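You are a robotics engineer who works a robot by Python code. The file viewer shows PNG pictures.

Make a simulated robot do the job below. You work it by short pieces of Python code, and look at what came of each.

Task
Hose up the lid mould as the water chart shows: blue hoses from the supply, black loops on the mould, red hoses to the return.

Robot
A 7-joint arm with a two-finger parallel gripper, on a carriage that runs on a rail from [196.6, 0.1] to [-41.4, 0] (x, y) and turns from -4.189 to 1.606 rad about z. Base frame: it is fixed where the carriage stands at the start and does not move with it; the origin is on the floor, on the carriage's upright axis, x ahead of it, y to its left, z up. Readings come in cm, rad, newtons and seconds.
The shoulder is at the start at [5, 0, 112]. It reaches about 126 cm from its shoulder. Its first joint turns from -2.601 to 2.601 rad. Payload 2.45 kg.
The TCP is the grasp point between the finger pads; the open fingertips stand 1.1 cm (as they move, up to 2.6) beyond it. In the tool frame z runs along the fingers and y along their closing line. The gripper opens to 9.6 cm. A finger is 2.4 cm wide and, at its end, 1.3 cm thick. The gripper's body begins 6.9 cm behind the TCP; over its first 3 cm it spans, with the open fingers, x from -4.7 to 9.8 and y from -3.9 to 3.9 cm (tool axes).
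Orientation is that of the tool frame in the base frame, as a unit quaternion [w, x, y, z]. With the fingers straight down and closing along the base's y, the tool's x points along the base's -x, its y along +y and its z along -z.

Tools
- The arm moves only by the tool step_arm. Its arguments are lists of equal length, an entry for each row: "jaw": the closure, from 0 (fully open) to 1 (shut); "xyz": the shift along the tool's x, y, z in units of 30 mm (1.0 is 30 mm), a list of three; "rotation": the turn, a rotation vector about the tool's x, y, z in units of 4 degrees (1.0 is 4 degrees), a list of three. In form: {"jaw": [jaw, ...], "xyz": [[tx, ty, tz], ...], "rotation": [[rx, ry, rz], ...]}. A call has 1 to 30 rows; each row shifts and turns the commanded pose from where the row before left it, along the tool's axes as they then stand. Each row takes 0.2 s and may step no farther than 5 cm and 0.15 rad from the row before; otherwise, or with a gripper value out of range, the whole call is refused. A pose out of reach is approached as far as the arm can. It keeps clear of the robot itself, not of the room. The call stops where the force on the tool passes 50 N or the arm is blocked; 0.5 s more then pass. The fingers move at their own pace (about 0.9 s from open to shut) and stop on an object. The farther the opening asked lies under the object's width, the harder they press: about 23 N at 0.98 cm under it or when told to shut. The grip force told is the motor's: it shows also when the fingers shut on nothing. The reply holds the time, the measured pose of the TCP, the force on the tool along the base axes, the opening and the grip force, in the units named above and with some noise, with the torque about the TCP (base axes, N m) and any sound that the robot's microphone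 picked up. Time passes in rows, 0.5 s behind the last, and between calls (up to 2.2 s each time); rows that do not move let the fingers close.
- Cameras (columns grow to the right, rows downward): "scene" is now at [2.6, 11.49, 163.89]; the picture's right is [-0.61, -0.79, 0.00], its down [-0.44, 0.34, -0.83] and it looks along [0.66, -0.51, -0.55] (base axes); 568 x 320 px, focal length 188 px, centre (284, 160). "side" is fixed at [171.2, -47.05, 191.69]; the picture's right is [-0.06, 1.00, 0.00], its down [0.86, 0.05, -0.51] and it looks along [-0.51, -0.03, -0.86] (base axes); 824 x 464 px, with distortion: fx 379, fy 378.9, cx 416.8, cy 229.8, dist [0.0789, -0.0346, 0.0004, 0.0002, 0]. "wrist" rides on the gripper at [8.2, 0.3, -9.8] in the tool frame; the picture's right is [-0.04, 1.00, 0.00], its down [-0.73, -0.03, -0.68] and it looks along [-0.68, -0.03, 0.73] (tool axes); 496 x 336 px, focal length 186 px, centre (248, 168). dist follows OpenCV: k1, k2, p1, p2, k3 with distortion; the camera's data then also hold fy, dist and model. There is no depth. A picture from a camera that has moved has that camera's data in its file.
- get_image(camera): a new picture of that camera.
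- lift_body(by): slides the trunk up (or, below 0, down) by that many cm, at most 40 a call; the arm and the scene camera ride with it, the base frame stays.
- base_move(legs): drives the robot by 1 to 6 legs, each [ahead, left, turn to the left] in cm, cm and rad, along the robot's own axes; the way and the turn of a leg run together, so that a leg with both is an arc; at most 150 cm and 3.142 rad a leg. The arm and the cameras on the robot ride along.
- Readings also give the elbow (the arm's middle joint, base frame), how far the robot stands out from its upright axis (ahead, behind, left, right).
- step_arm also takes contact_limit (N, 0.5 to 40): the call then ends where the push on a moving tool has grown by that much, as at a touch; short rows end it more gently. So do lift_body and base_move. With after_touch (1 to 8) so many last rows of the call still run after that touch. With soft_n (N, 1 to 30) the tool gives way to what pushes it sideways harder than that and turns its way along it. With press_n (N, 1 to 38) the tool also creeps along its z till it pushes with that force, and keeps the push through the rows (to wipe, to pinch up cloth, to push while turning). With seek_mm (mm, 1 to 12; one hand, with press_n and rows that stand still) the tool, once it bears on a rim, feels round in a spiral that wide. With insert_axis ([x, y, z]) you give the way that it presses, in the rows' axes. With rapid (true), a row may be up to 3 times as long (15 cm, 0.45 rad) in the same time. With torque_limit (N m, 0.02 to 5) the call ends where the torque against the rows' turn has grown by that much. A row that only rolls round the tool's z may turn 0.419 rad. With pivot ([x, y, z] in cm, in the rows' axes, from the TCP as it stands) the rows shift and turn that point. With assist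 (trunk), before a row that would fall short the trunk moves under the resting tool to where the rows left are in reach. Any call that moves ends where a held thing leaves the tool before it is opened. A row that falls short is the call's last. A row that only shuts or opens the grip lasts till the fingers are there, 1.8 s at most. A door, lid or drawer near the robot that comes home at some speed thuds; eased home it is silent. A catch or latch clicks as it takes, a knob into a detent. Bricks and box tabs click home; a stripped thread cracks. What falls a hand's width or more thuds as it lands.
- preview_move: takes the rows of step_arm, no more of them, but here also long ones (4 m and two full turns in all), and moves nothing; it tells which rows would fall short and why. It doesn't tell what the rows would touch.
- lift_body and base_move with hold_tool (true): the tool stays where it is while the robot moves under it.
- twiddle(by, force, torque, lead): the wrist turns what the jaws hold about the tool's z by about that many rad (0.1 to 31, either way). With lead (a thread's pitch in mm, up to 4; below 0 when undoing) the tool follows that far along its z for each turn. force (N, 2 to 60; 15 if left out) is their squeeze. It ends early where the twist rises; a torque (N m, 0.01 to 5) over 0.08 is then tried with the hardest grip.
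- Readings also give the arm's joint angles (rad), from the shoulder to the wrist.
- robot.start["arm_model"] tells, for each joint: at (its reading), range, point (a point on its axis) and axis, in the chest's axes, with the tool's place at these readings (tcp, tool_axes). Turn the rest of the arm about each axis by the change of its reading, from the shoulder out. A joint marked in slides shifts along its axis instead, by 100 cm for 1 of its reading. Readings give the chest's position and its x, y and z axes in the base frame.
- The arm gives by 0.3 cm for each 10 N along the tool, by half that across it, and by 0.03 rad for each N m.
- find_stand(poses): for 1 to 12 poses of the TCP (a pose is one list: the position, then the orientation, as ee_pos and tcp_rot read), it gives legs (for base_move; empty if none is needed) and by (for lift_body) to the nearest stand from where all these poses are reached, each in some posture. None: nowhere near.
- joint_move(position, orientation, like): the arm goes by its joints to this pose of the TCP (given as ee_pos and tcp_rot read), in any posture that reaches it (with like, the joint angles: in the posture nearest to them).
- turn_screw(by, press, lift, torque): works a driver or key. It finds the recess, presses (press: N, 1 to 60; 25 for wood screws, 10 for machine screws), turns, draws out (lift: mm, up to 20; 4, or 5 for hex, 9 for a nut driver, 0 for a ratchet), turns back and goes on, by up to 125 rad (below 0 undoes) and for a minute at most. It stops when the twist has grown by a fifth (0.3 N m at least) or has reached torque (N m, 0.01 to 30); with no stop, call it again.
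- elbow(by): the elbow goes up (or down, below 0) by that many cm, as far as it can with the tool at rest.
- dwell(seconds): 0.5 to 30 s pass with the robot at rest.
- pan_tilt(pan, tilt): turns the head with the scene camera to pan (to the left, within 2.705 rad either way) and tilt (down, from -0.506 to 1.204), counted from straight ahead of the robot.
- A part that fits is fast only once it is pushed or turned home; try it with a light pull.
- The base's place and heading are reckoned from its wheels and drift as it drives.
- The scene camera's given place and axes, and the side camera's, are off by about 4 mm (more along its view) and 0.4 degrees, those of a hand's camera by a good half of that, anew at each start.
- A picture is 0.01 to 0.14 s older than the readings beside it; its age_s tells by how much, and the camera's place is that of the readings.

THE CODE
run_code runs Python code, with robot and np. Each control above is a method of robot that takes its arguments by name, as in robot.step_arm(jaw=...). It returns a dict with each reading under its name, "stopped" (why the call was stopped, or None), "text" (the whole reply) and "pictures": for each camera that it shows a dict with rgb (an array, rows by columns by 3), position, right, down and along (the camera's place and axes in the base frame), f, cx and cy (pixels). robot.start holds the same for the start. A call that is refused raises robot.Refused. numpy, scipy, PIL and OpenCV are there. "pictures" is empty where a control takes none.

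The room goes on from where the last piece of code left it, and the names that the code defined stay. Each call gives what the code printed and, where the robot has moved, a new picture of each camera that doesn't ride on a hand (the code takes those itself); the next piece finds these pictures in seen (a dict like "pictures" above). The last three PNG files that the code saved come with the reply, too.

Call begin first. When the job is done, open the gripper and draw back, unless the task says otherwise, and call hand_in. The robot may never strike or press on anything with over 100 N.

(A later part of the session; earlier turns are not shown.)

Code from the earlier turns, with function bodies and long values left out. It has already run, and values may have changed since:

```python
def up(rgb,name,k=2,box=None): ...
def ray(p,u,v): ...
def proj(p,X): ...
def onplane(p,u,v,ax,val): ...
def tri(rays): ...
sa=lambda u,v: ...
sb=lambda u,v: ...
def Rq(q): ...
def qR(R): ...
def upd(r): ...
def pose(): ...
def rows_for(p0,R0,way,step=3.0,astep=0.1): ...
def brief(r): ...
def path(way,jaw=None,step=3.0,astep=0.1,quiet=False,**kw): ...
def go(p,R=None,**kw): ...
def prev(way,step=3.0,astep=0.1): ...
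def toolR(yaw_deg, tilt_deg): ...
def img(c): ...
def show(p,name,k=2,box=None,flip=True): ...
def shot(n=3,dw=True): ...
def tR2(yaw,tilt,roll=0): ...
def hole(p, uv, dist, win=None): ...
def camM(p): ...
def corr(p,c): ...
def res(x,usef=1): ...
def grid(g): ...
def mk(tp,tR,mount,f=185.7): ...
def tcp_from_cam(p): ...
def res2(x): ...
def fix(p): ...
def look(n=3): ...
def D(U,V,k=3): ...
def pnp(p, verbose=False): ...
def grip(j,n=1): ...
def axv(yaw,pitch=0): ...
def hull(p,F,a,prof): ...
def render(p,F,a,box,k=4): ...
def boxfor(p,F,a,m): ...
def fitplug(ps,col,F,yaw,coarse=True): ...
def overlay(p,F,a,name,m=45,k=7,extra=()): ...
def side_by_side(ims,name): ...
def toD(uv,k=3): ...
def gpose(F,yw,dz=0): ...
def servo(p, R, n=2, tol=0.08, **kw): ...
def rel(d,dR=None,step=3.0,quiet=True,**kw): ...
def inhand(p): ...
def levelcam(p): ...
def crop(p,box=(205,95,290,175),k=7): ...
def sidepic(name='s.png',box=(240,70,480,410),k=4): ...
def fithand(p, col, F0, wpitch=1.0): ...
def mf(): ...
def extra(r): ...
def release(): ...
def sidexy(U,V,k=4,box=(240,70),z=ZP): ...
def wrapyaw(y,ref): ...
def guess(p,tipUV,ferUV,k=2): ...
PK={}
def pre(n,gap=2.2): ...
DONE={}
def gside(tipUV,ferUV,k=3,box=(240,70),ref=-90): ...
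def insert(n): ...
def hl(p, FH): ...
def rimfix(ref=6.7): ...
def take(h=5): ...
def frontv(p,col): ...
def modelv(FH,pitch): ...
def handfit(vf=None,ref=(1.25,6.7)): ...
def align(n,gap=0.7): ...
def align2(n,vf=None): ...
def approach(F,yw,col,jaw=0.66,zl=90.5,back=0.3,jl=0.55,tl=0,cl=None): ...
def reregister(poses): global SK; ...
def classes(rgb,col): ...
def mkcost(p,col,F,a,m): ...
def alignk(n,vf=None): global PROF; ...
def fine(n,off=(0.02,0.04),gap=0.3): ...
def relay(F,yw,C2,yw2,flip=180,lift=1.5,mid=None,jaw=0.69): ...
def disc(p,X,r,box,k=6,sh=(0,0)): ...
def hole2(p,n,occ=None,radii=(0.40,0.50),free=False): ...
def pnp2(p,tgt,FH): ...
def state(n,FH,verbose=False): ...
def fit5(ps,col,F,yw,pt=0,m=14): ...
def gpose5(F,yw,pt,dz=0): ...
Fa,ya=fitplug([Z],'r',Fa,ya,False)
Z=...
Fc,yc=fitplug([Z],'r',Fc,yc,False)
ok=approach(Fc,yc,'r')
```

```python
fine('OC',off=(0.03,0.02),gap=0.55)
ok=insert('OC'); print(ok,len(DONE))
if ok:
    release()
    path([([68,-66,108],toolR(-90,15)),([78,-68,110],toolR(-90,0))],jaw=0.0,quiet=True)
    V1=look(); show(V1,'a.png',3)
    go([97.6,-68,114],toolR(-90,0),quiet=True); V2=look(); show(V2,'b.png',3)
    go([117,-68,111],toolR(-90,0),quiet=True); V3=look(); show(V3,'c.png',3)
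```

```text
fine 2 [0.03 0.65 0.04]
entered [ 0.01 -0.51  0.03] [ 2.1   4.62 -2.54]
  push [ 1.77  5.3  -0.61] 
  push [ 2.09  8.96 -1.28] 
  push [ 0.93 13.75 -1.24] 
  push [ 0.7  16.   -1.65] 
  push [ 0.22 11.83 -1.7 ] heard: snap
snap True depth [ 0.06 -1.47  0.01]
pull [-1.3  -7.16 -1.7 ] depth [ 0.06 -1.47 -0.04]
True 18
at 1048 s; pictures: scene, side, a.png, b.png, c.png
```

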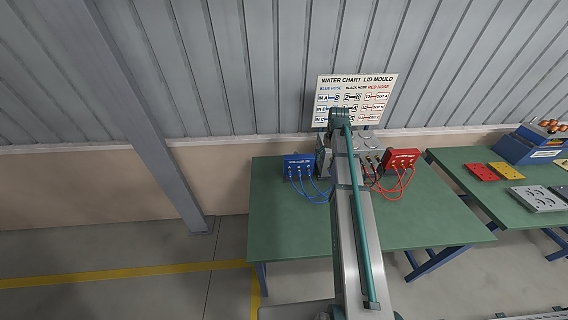

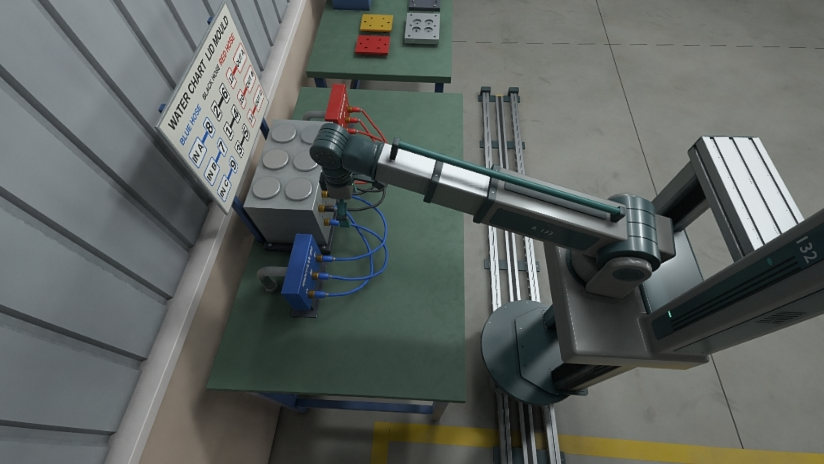

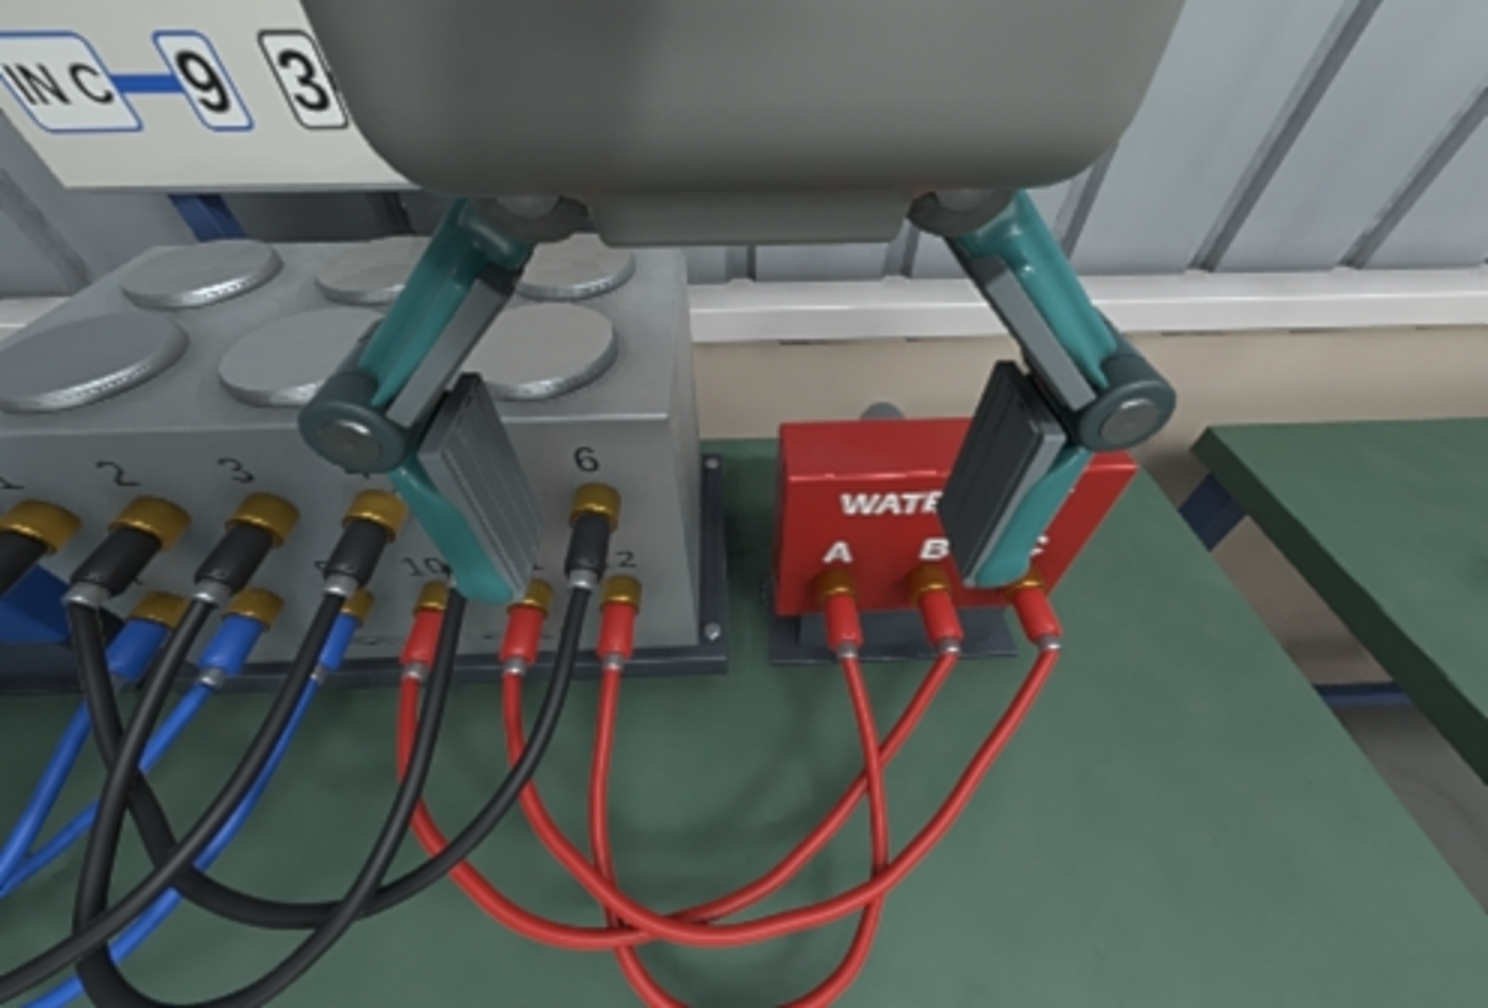

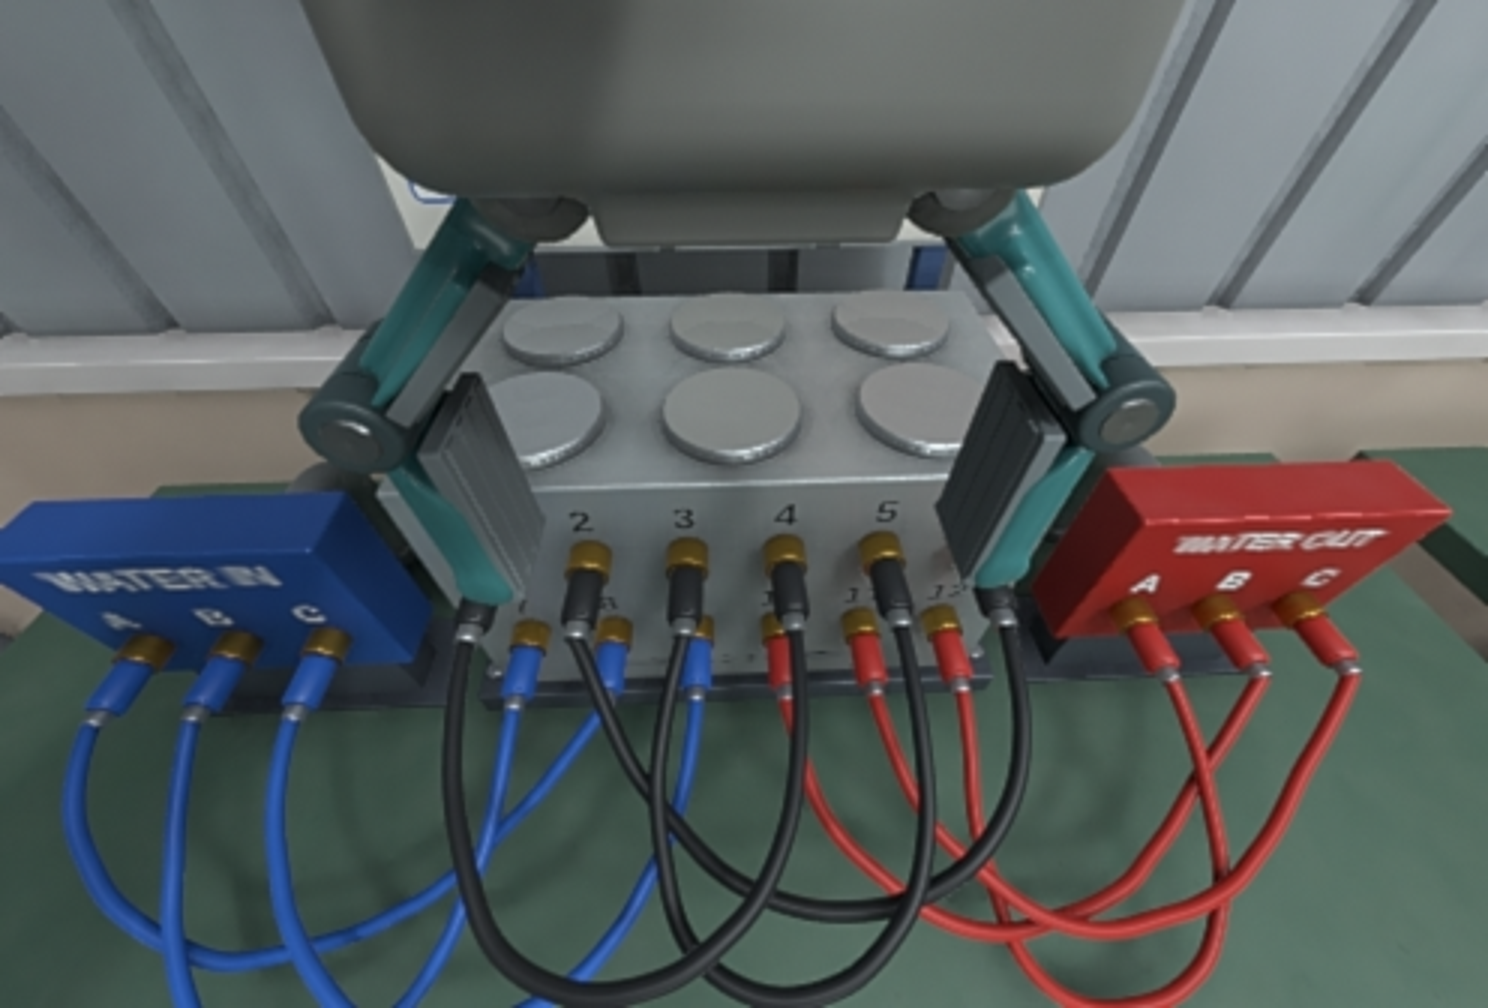

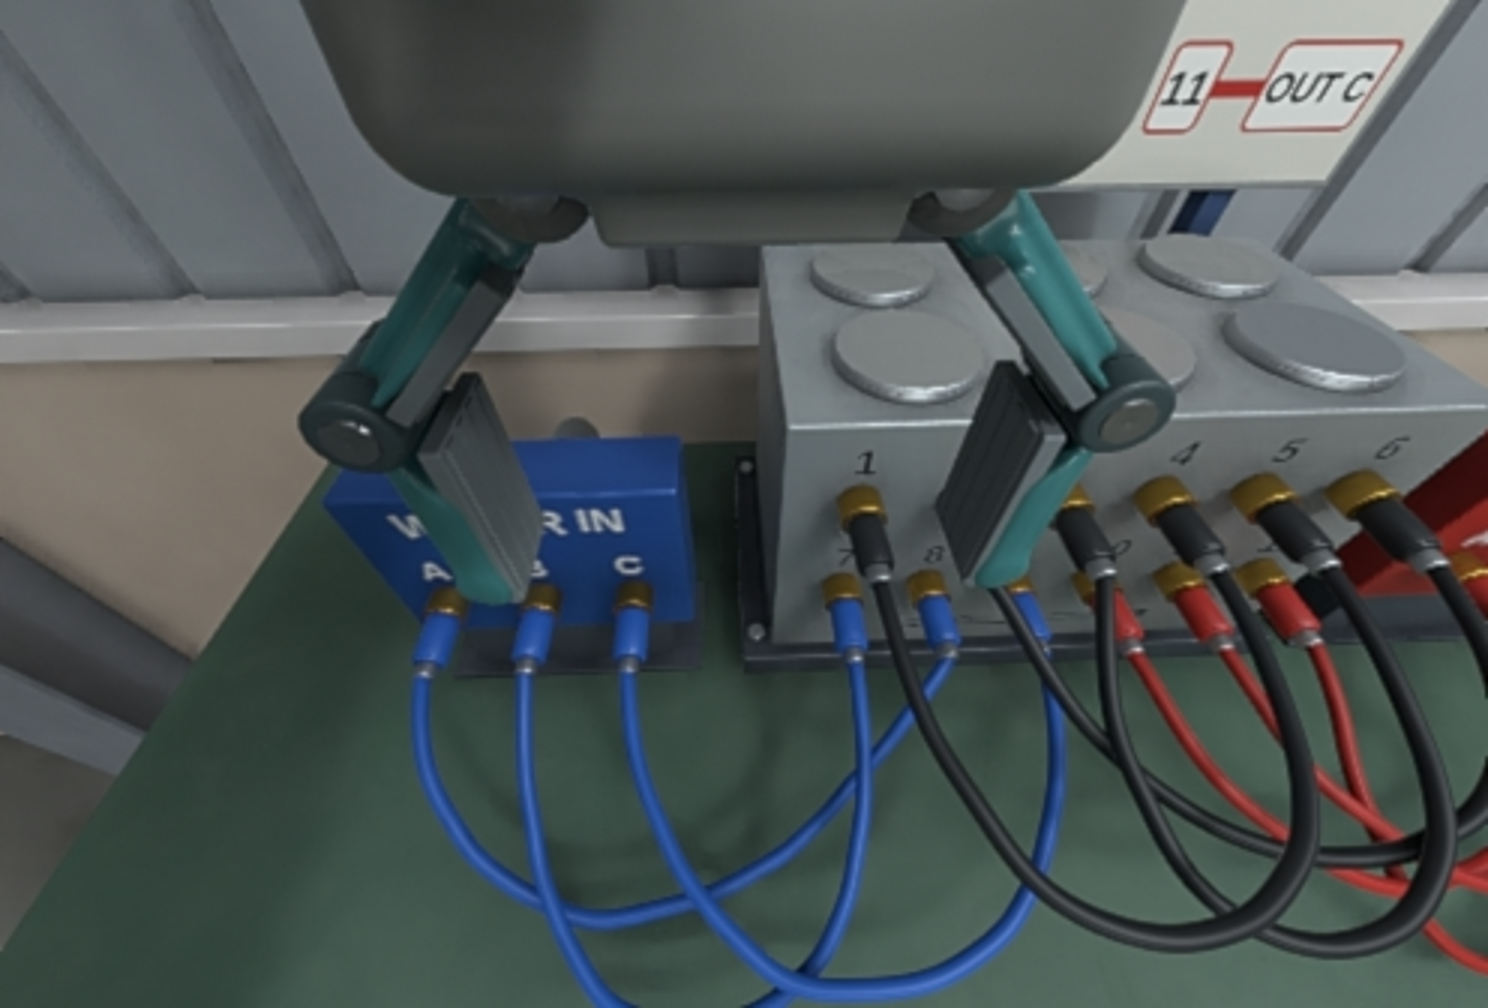

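```python
path([([130,-60,114],toolR(-90,10)),([152,-52,116],toolR(-70,10))],jaw=0.0)
r=upd(robot.dwell(seconds=5)); brief(r)
sidepic(k=4)
p=robot.get_image(camera='scene')['pictures']['scene']; up(p['rgb'],'a.png',6,(260,65,440,215))
```

```text
pos [152.11, -51.89, 116.19] q [0.073, 0.57, 0.817, -0.05] F [-0.3, 0.5, 0.2] T [-0.02, 0.01, -0.01] w 9.59 g 0.1 stop None
   >> joints allow a turn about the tool's z of: [2.793, -3.142]
pos [152.1, -51.89, 116.19] q [0.073, 0.569, 0.817, -0.048] F [-0.6, 0.5, -0.7] T [0.01, -0.03, -0.02] w 9.59 g 0.1 stop None
   >> mean force: [-0.02, 0.08, 0.0]
at 1057 s; pictures: scene, side, s.png, a.png
```

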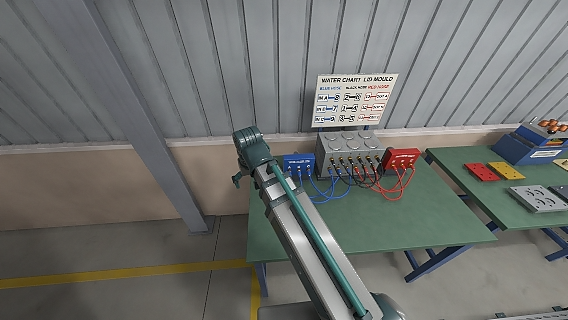

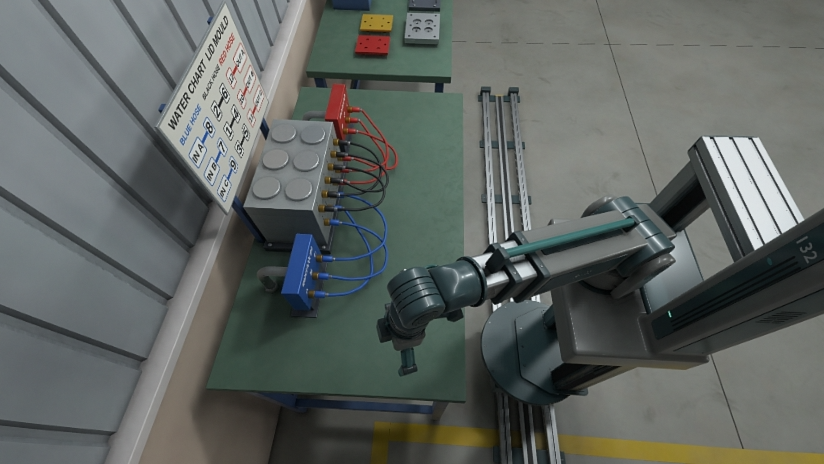

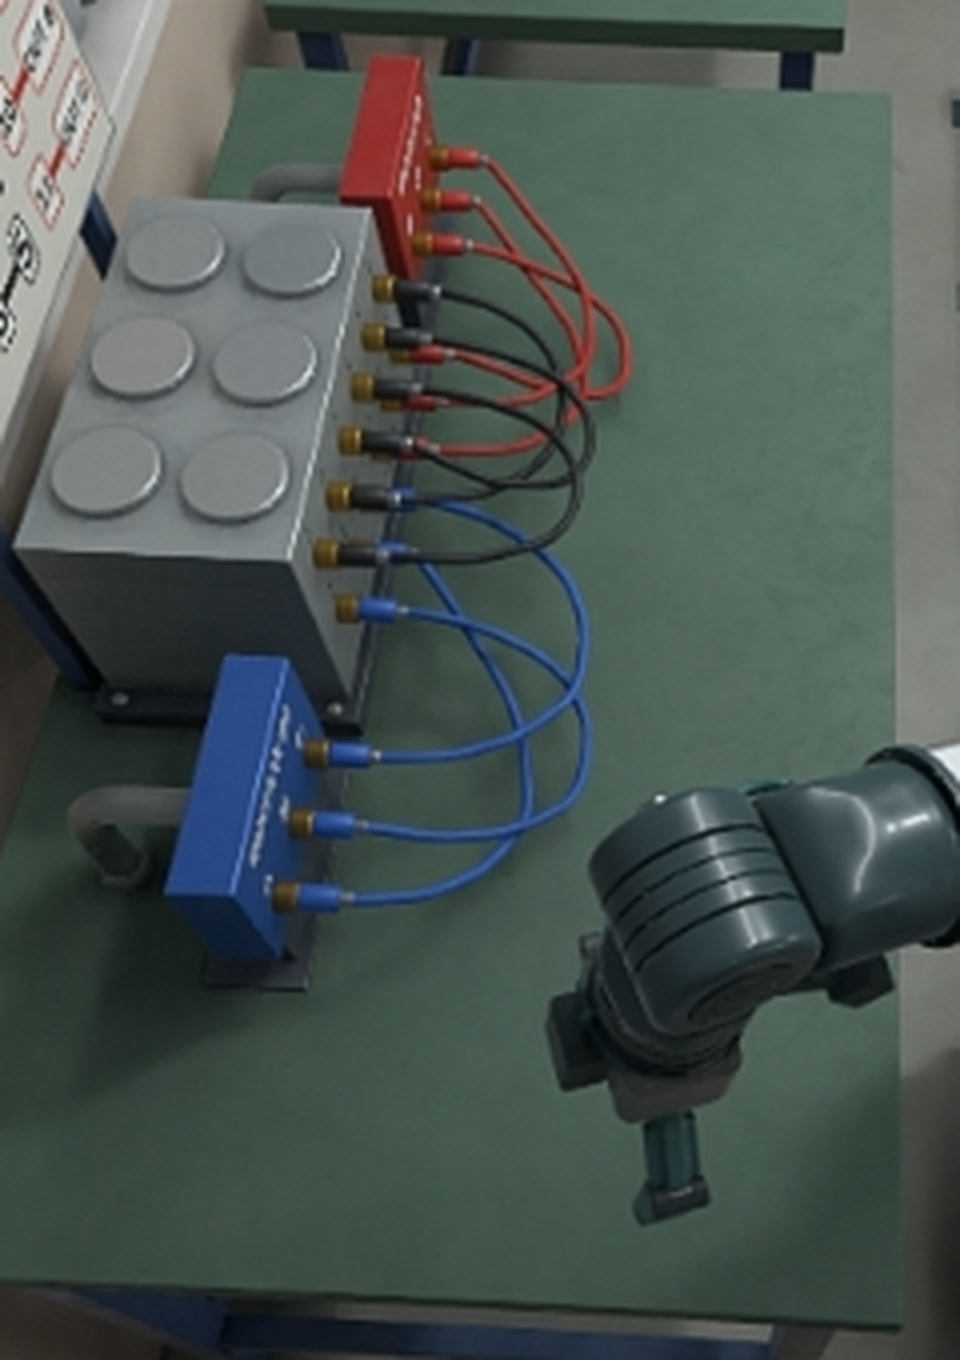

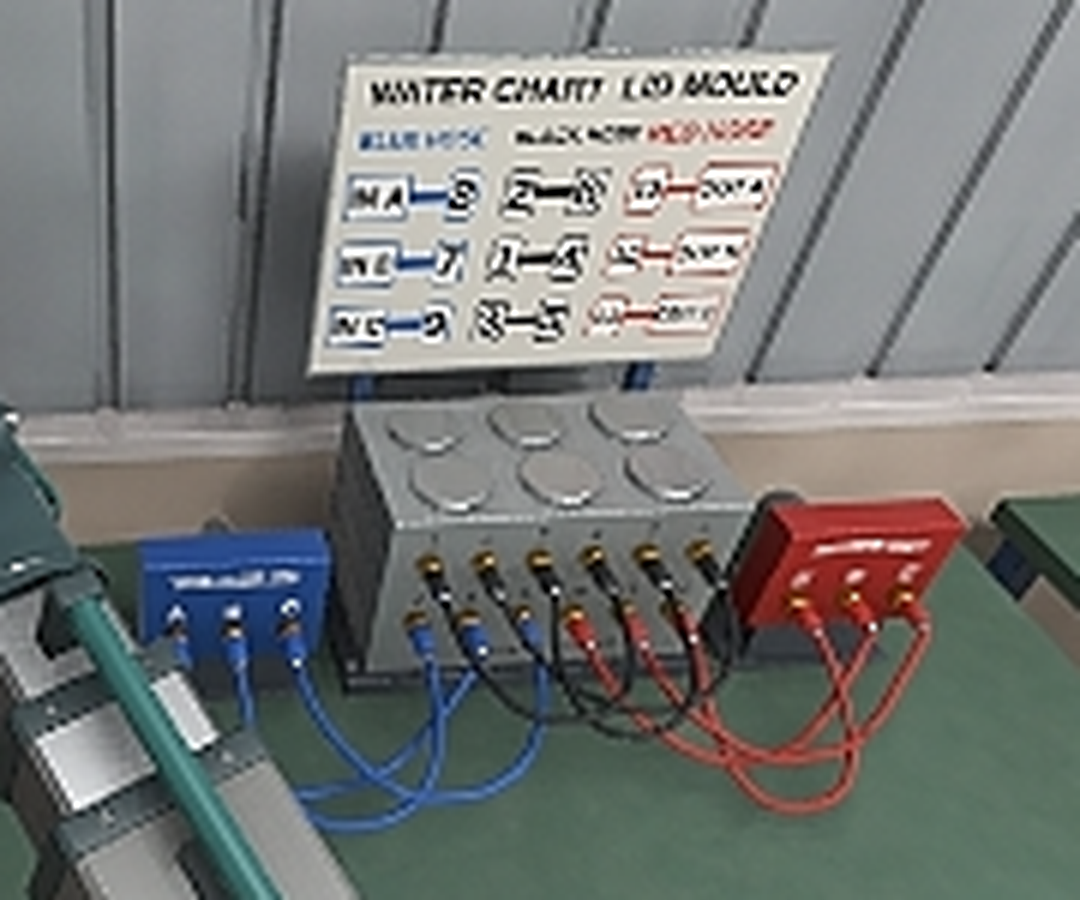

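Request:
hand_in()

```text
Handed in.
```

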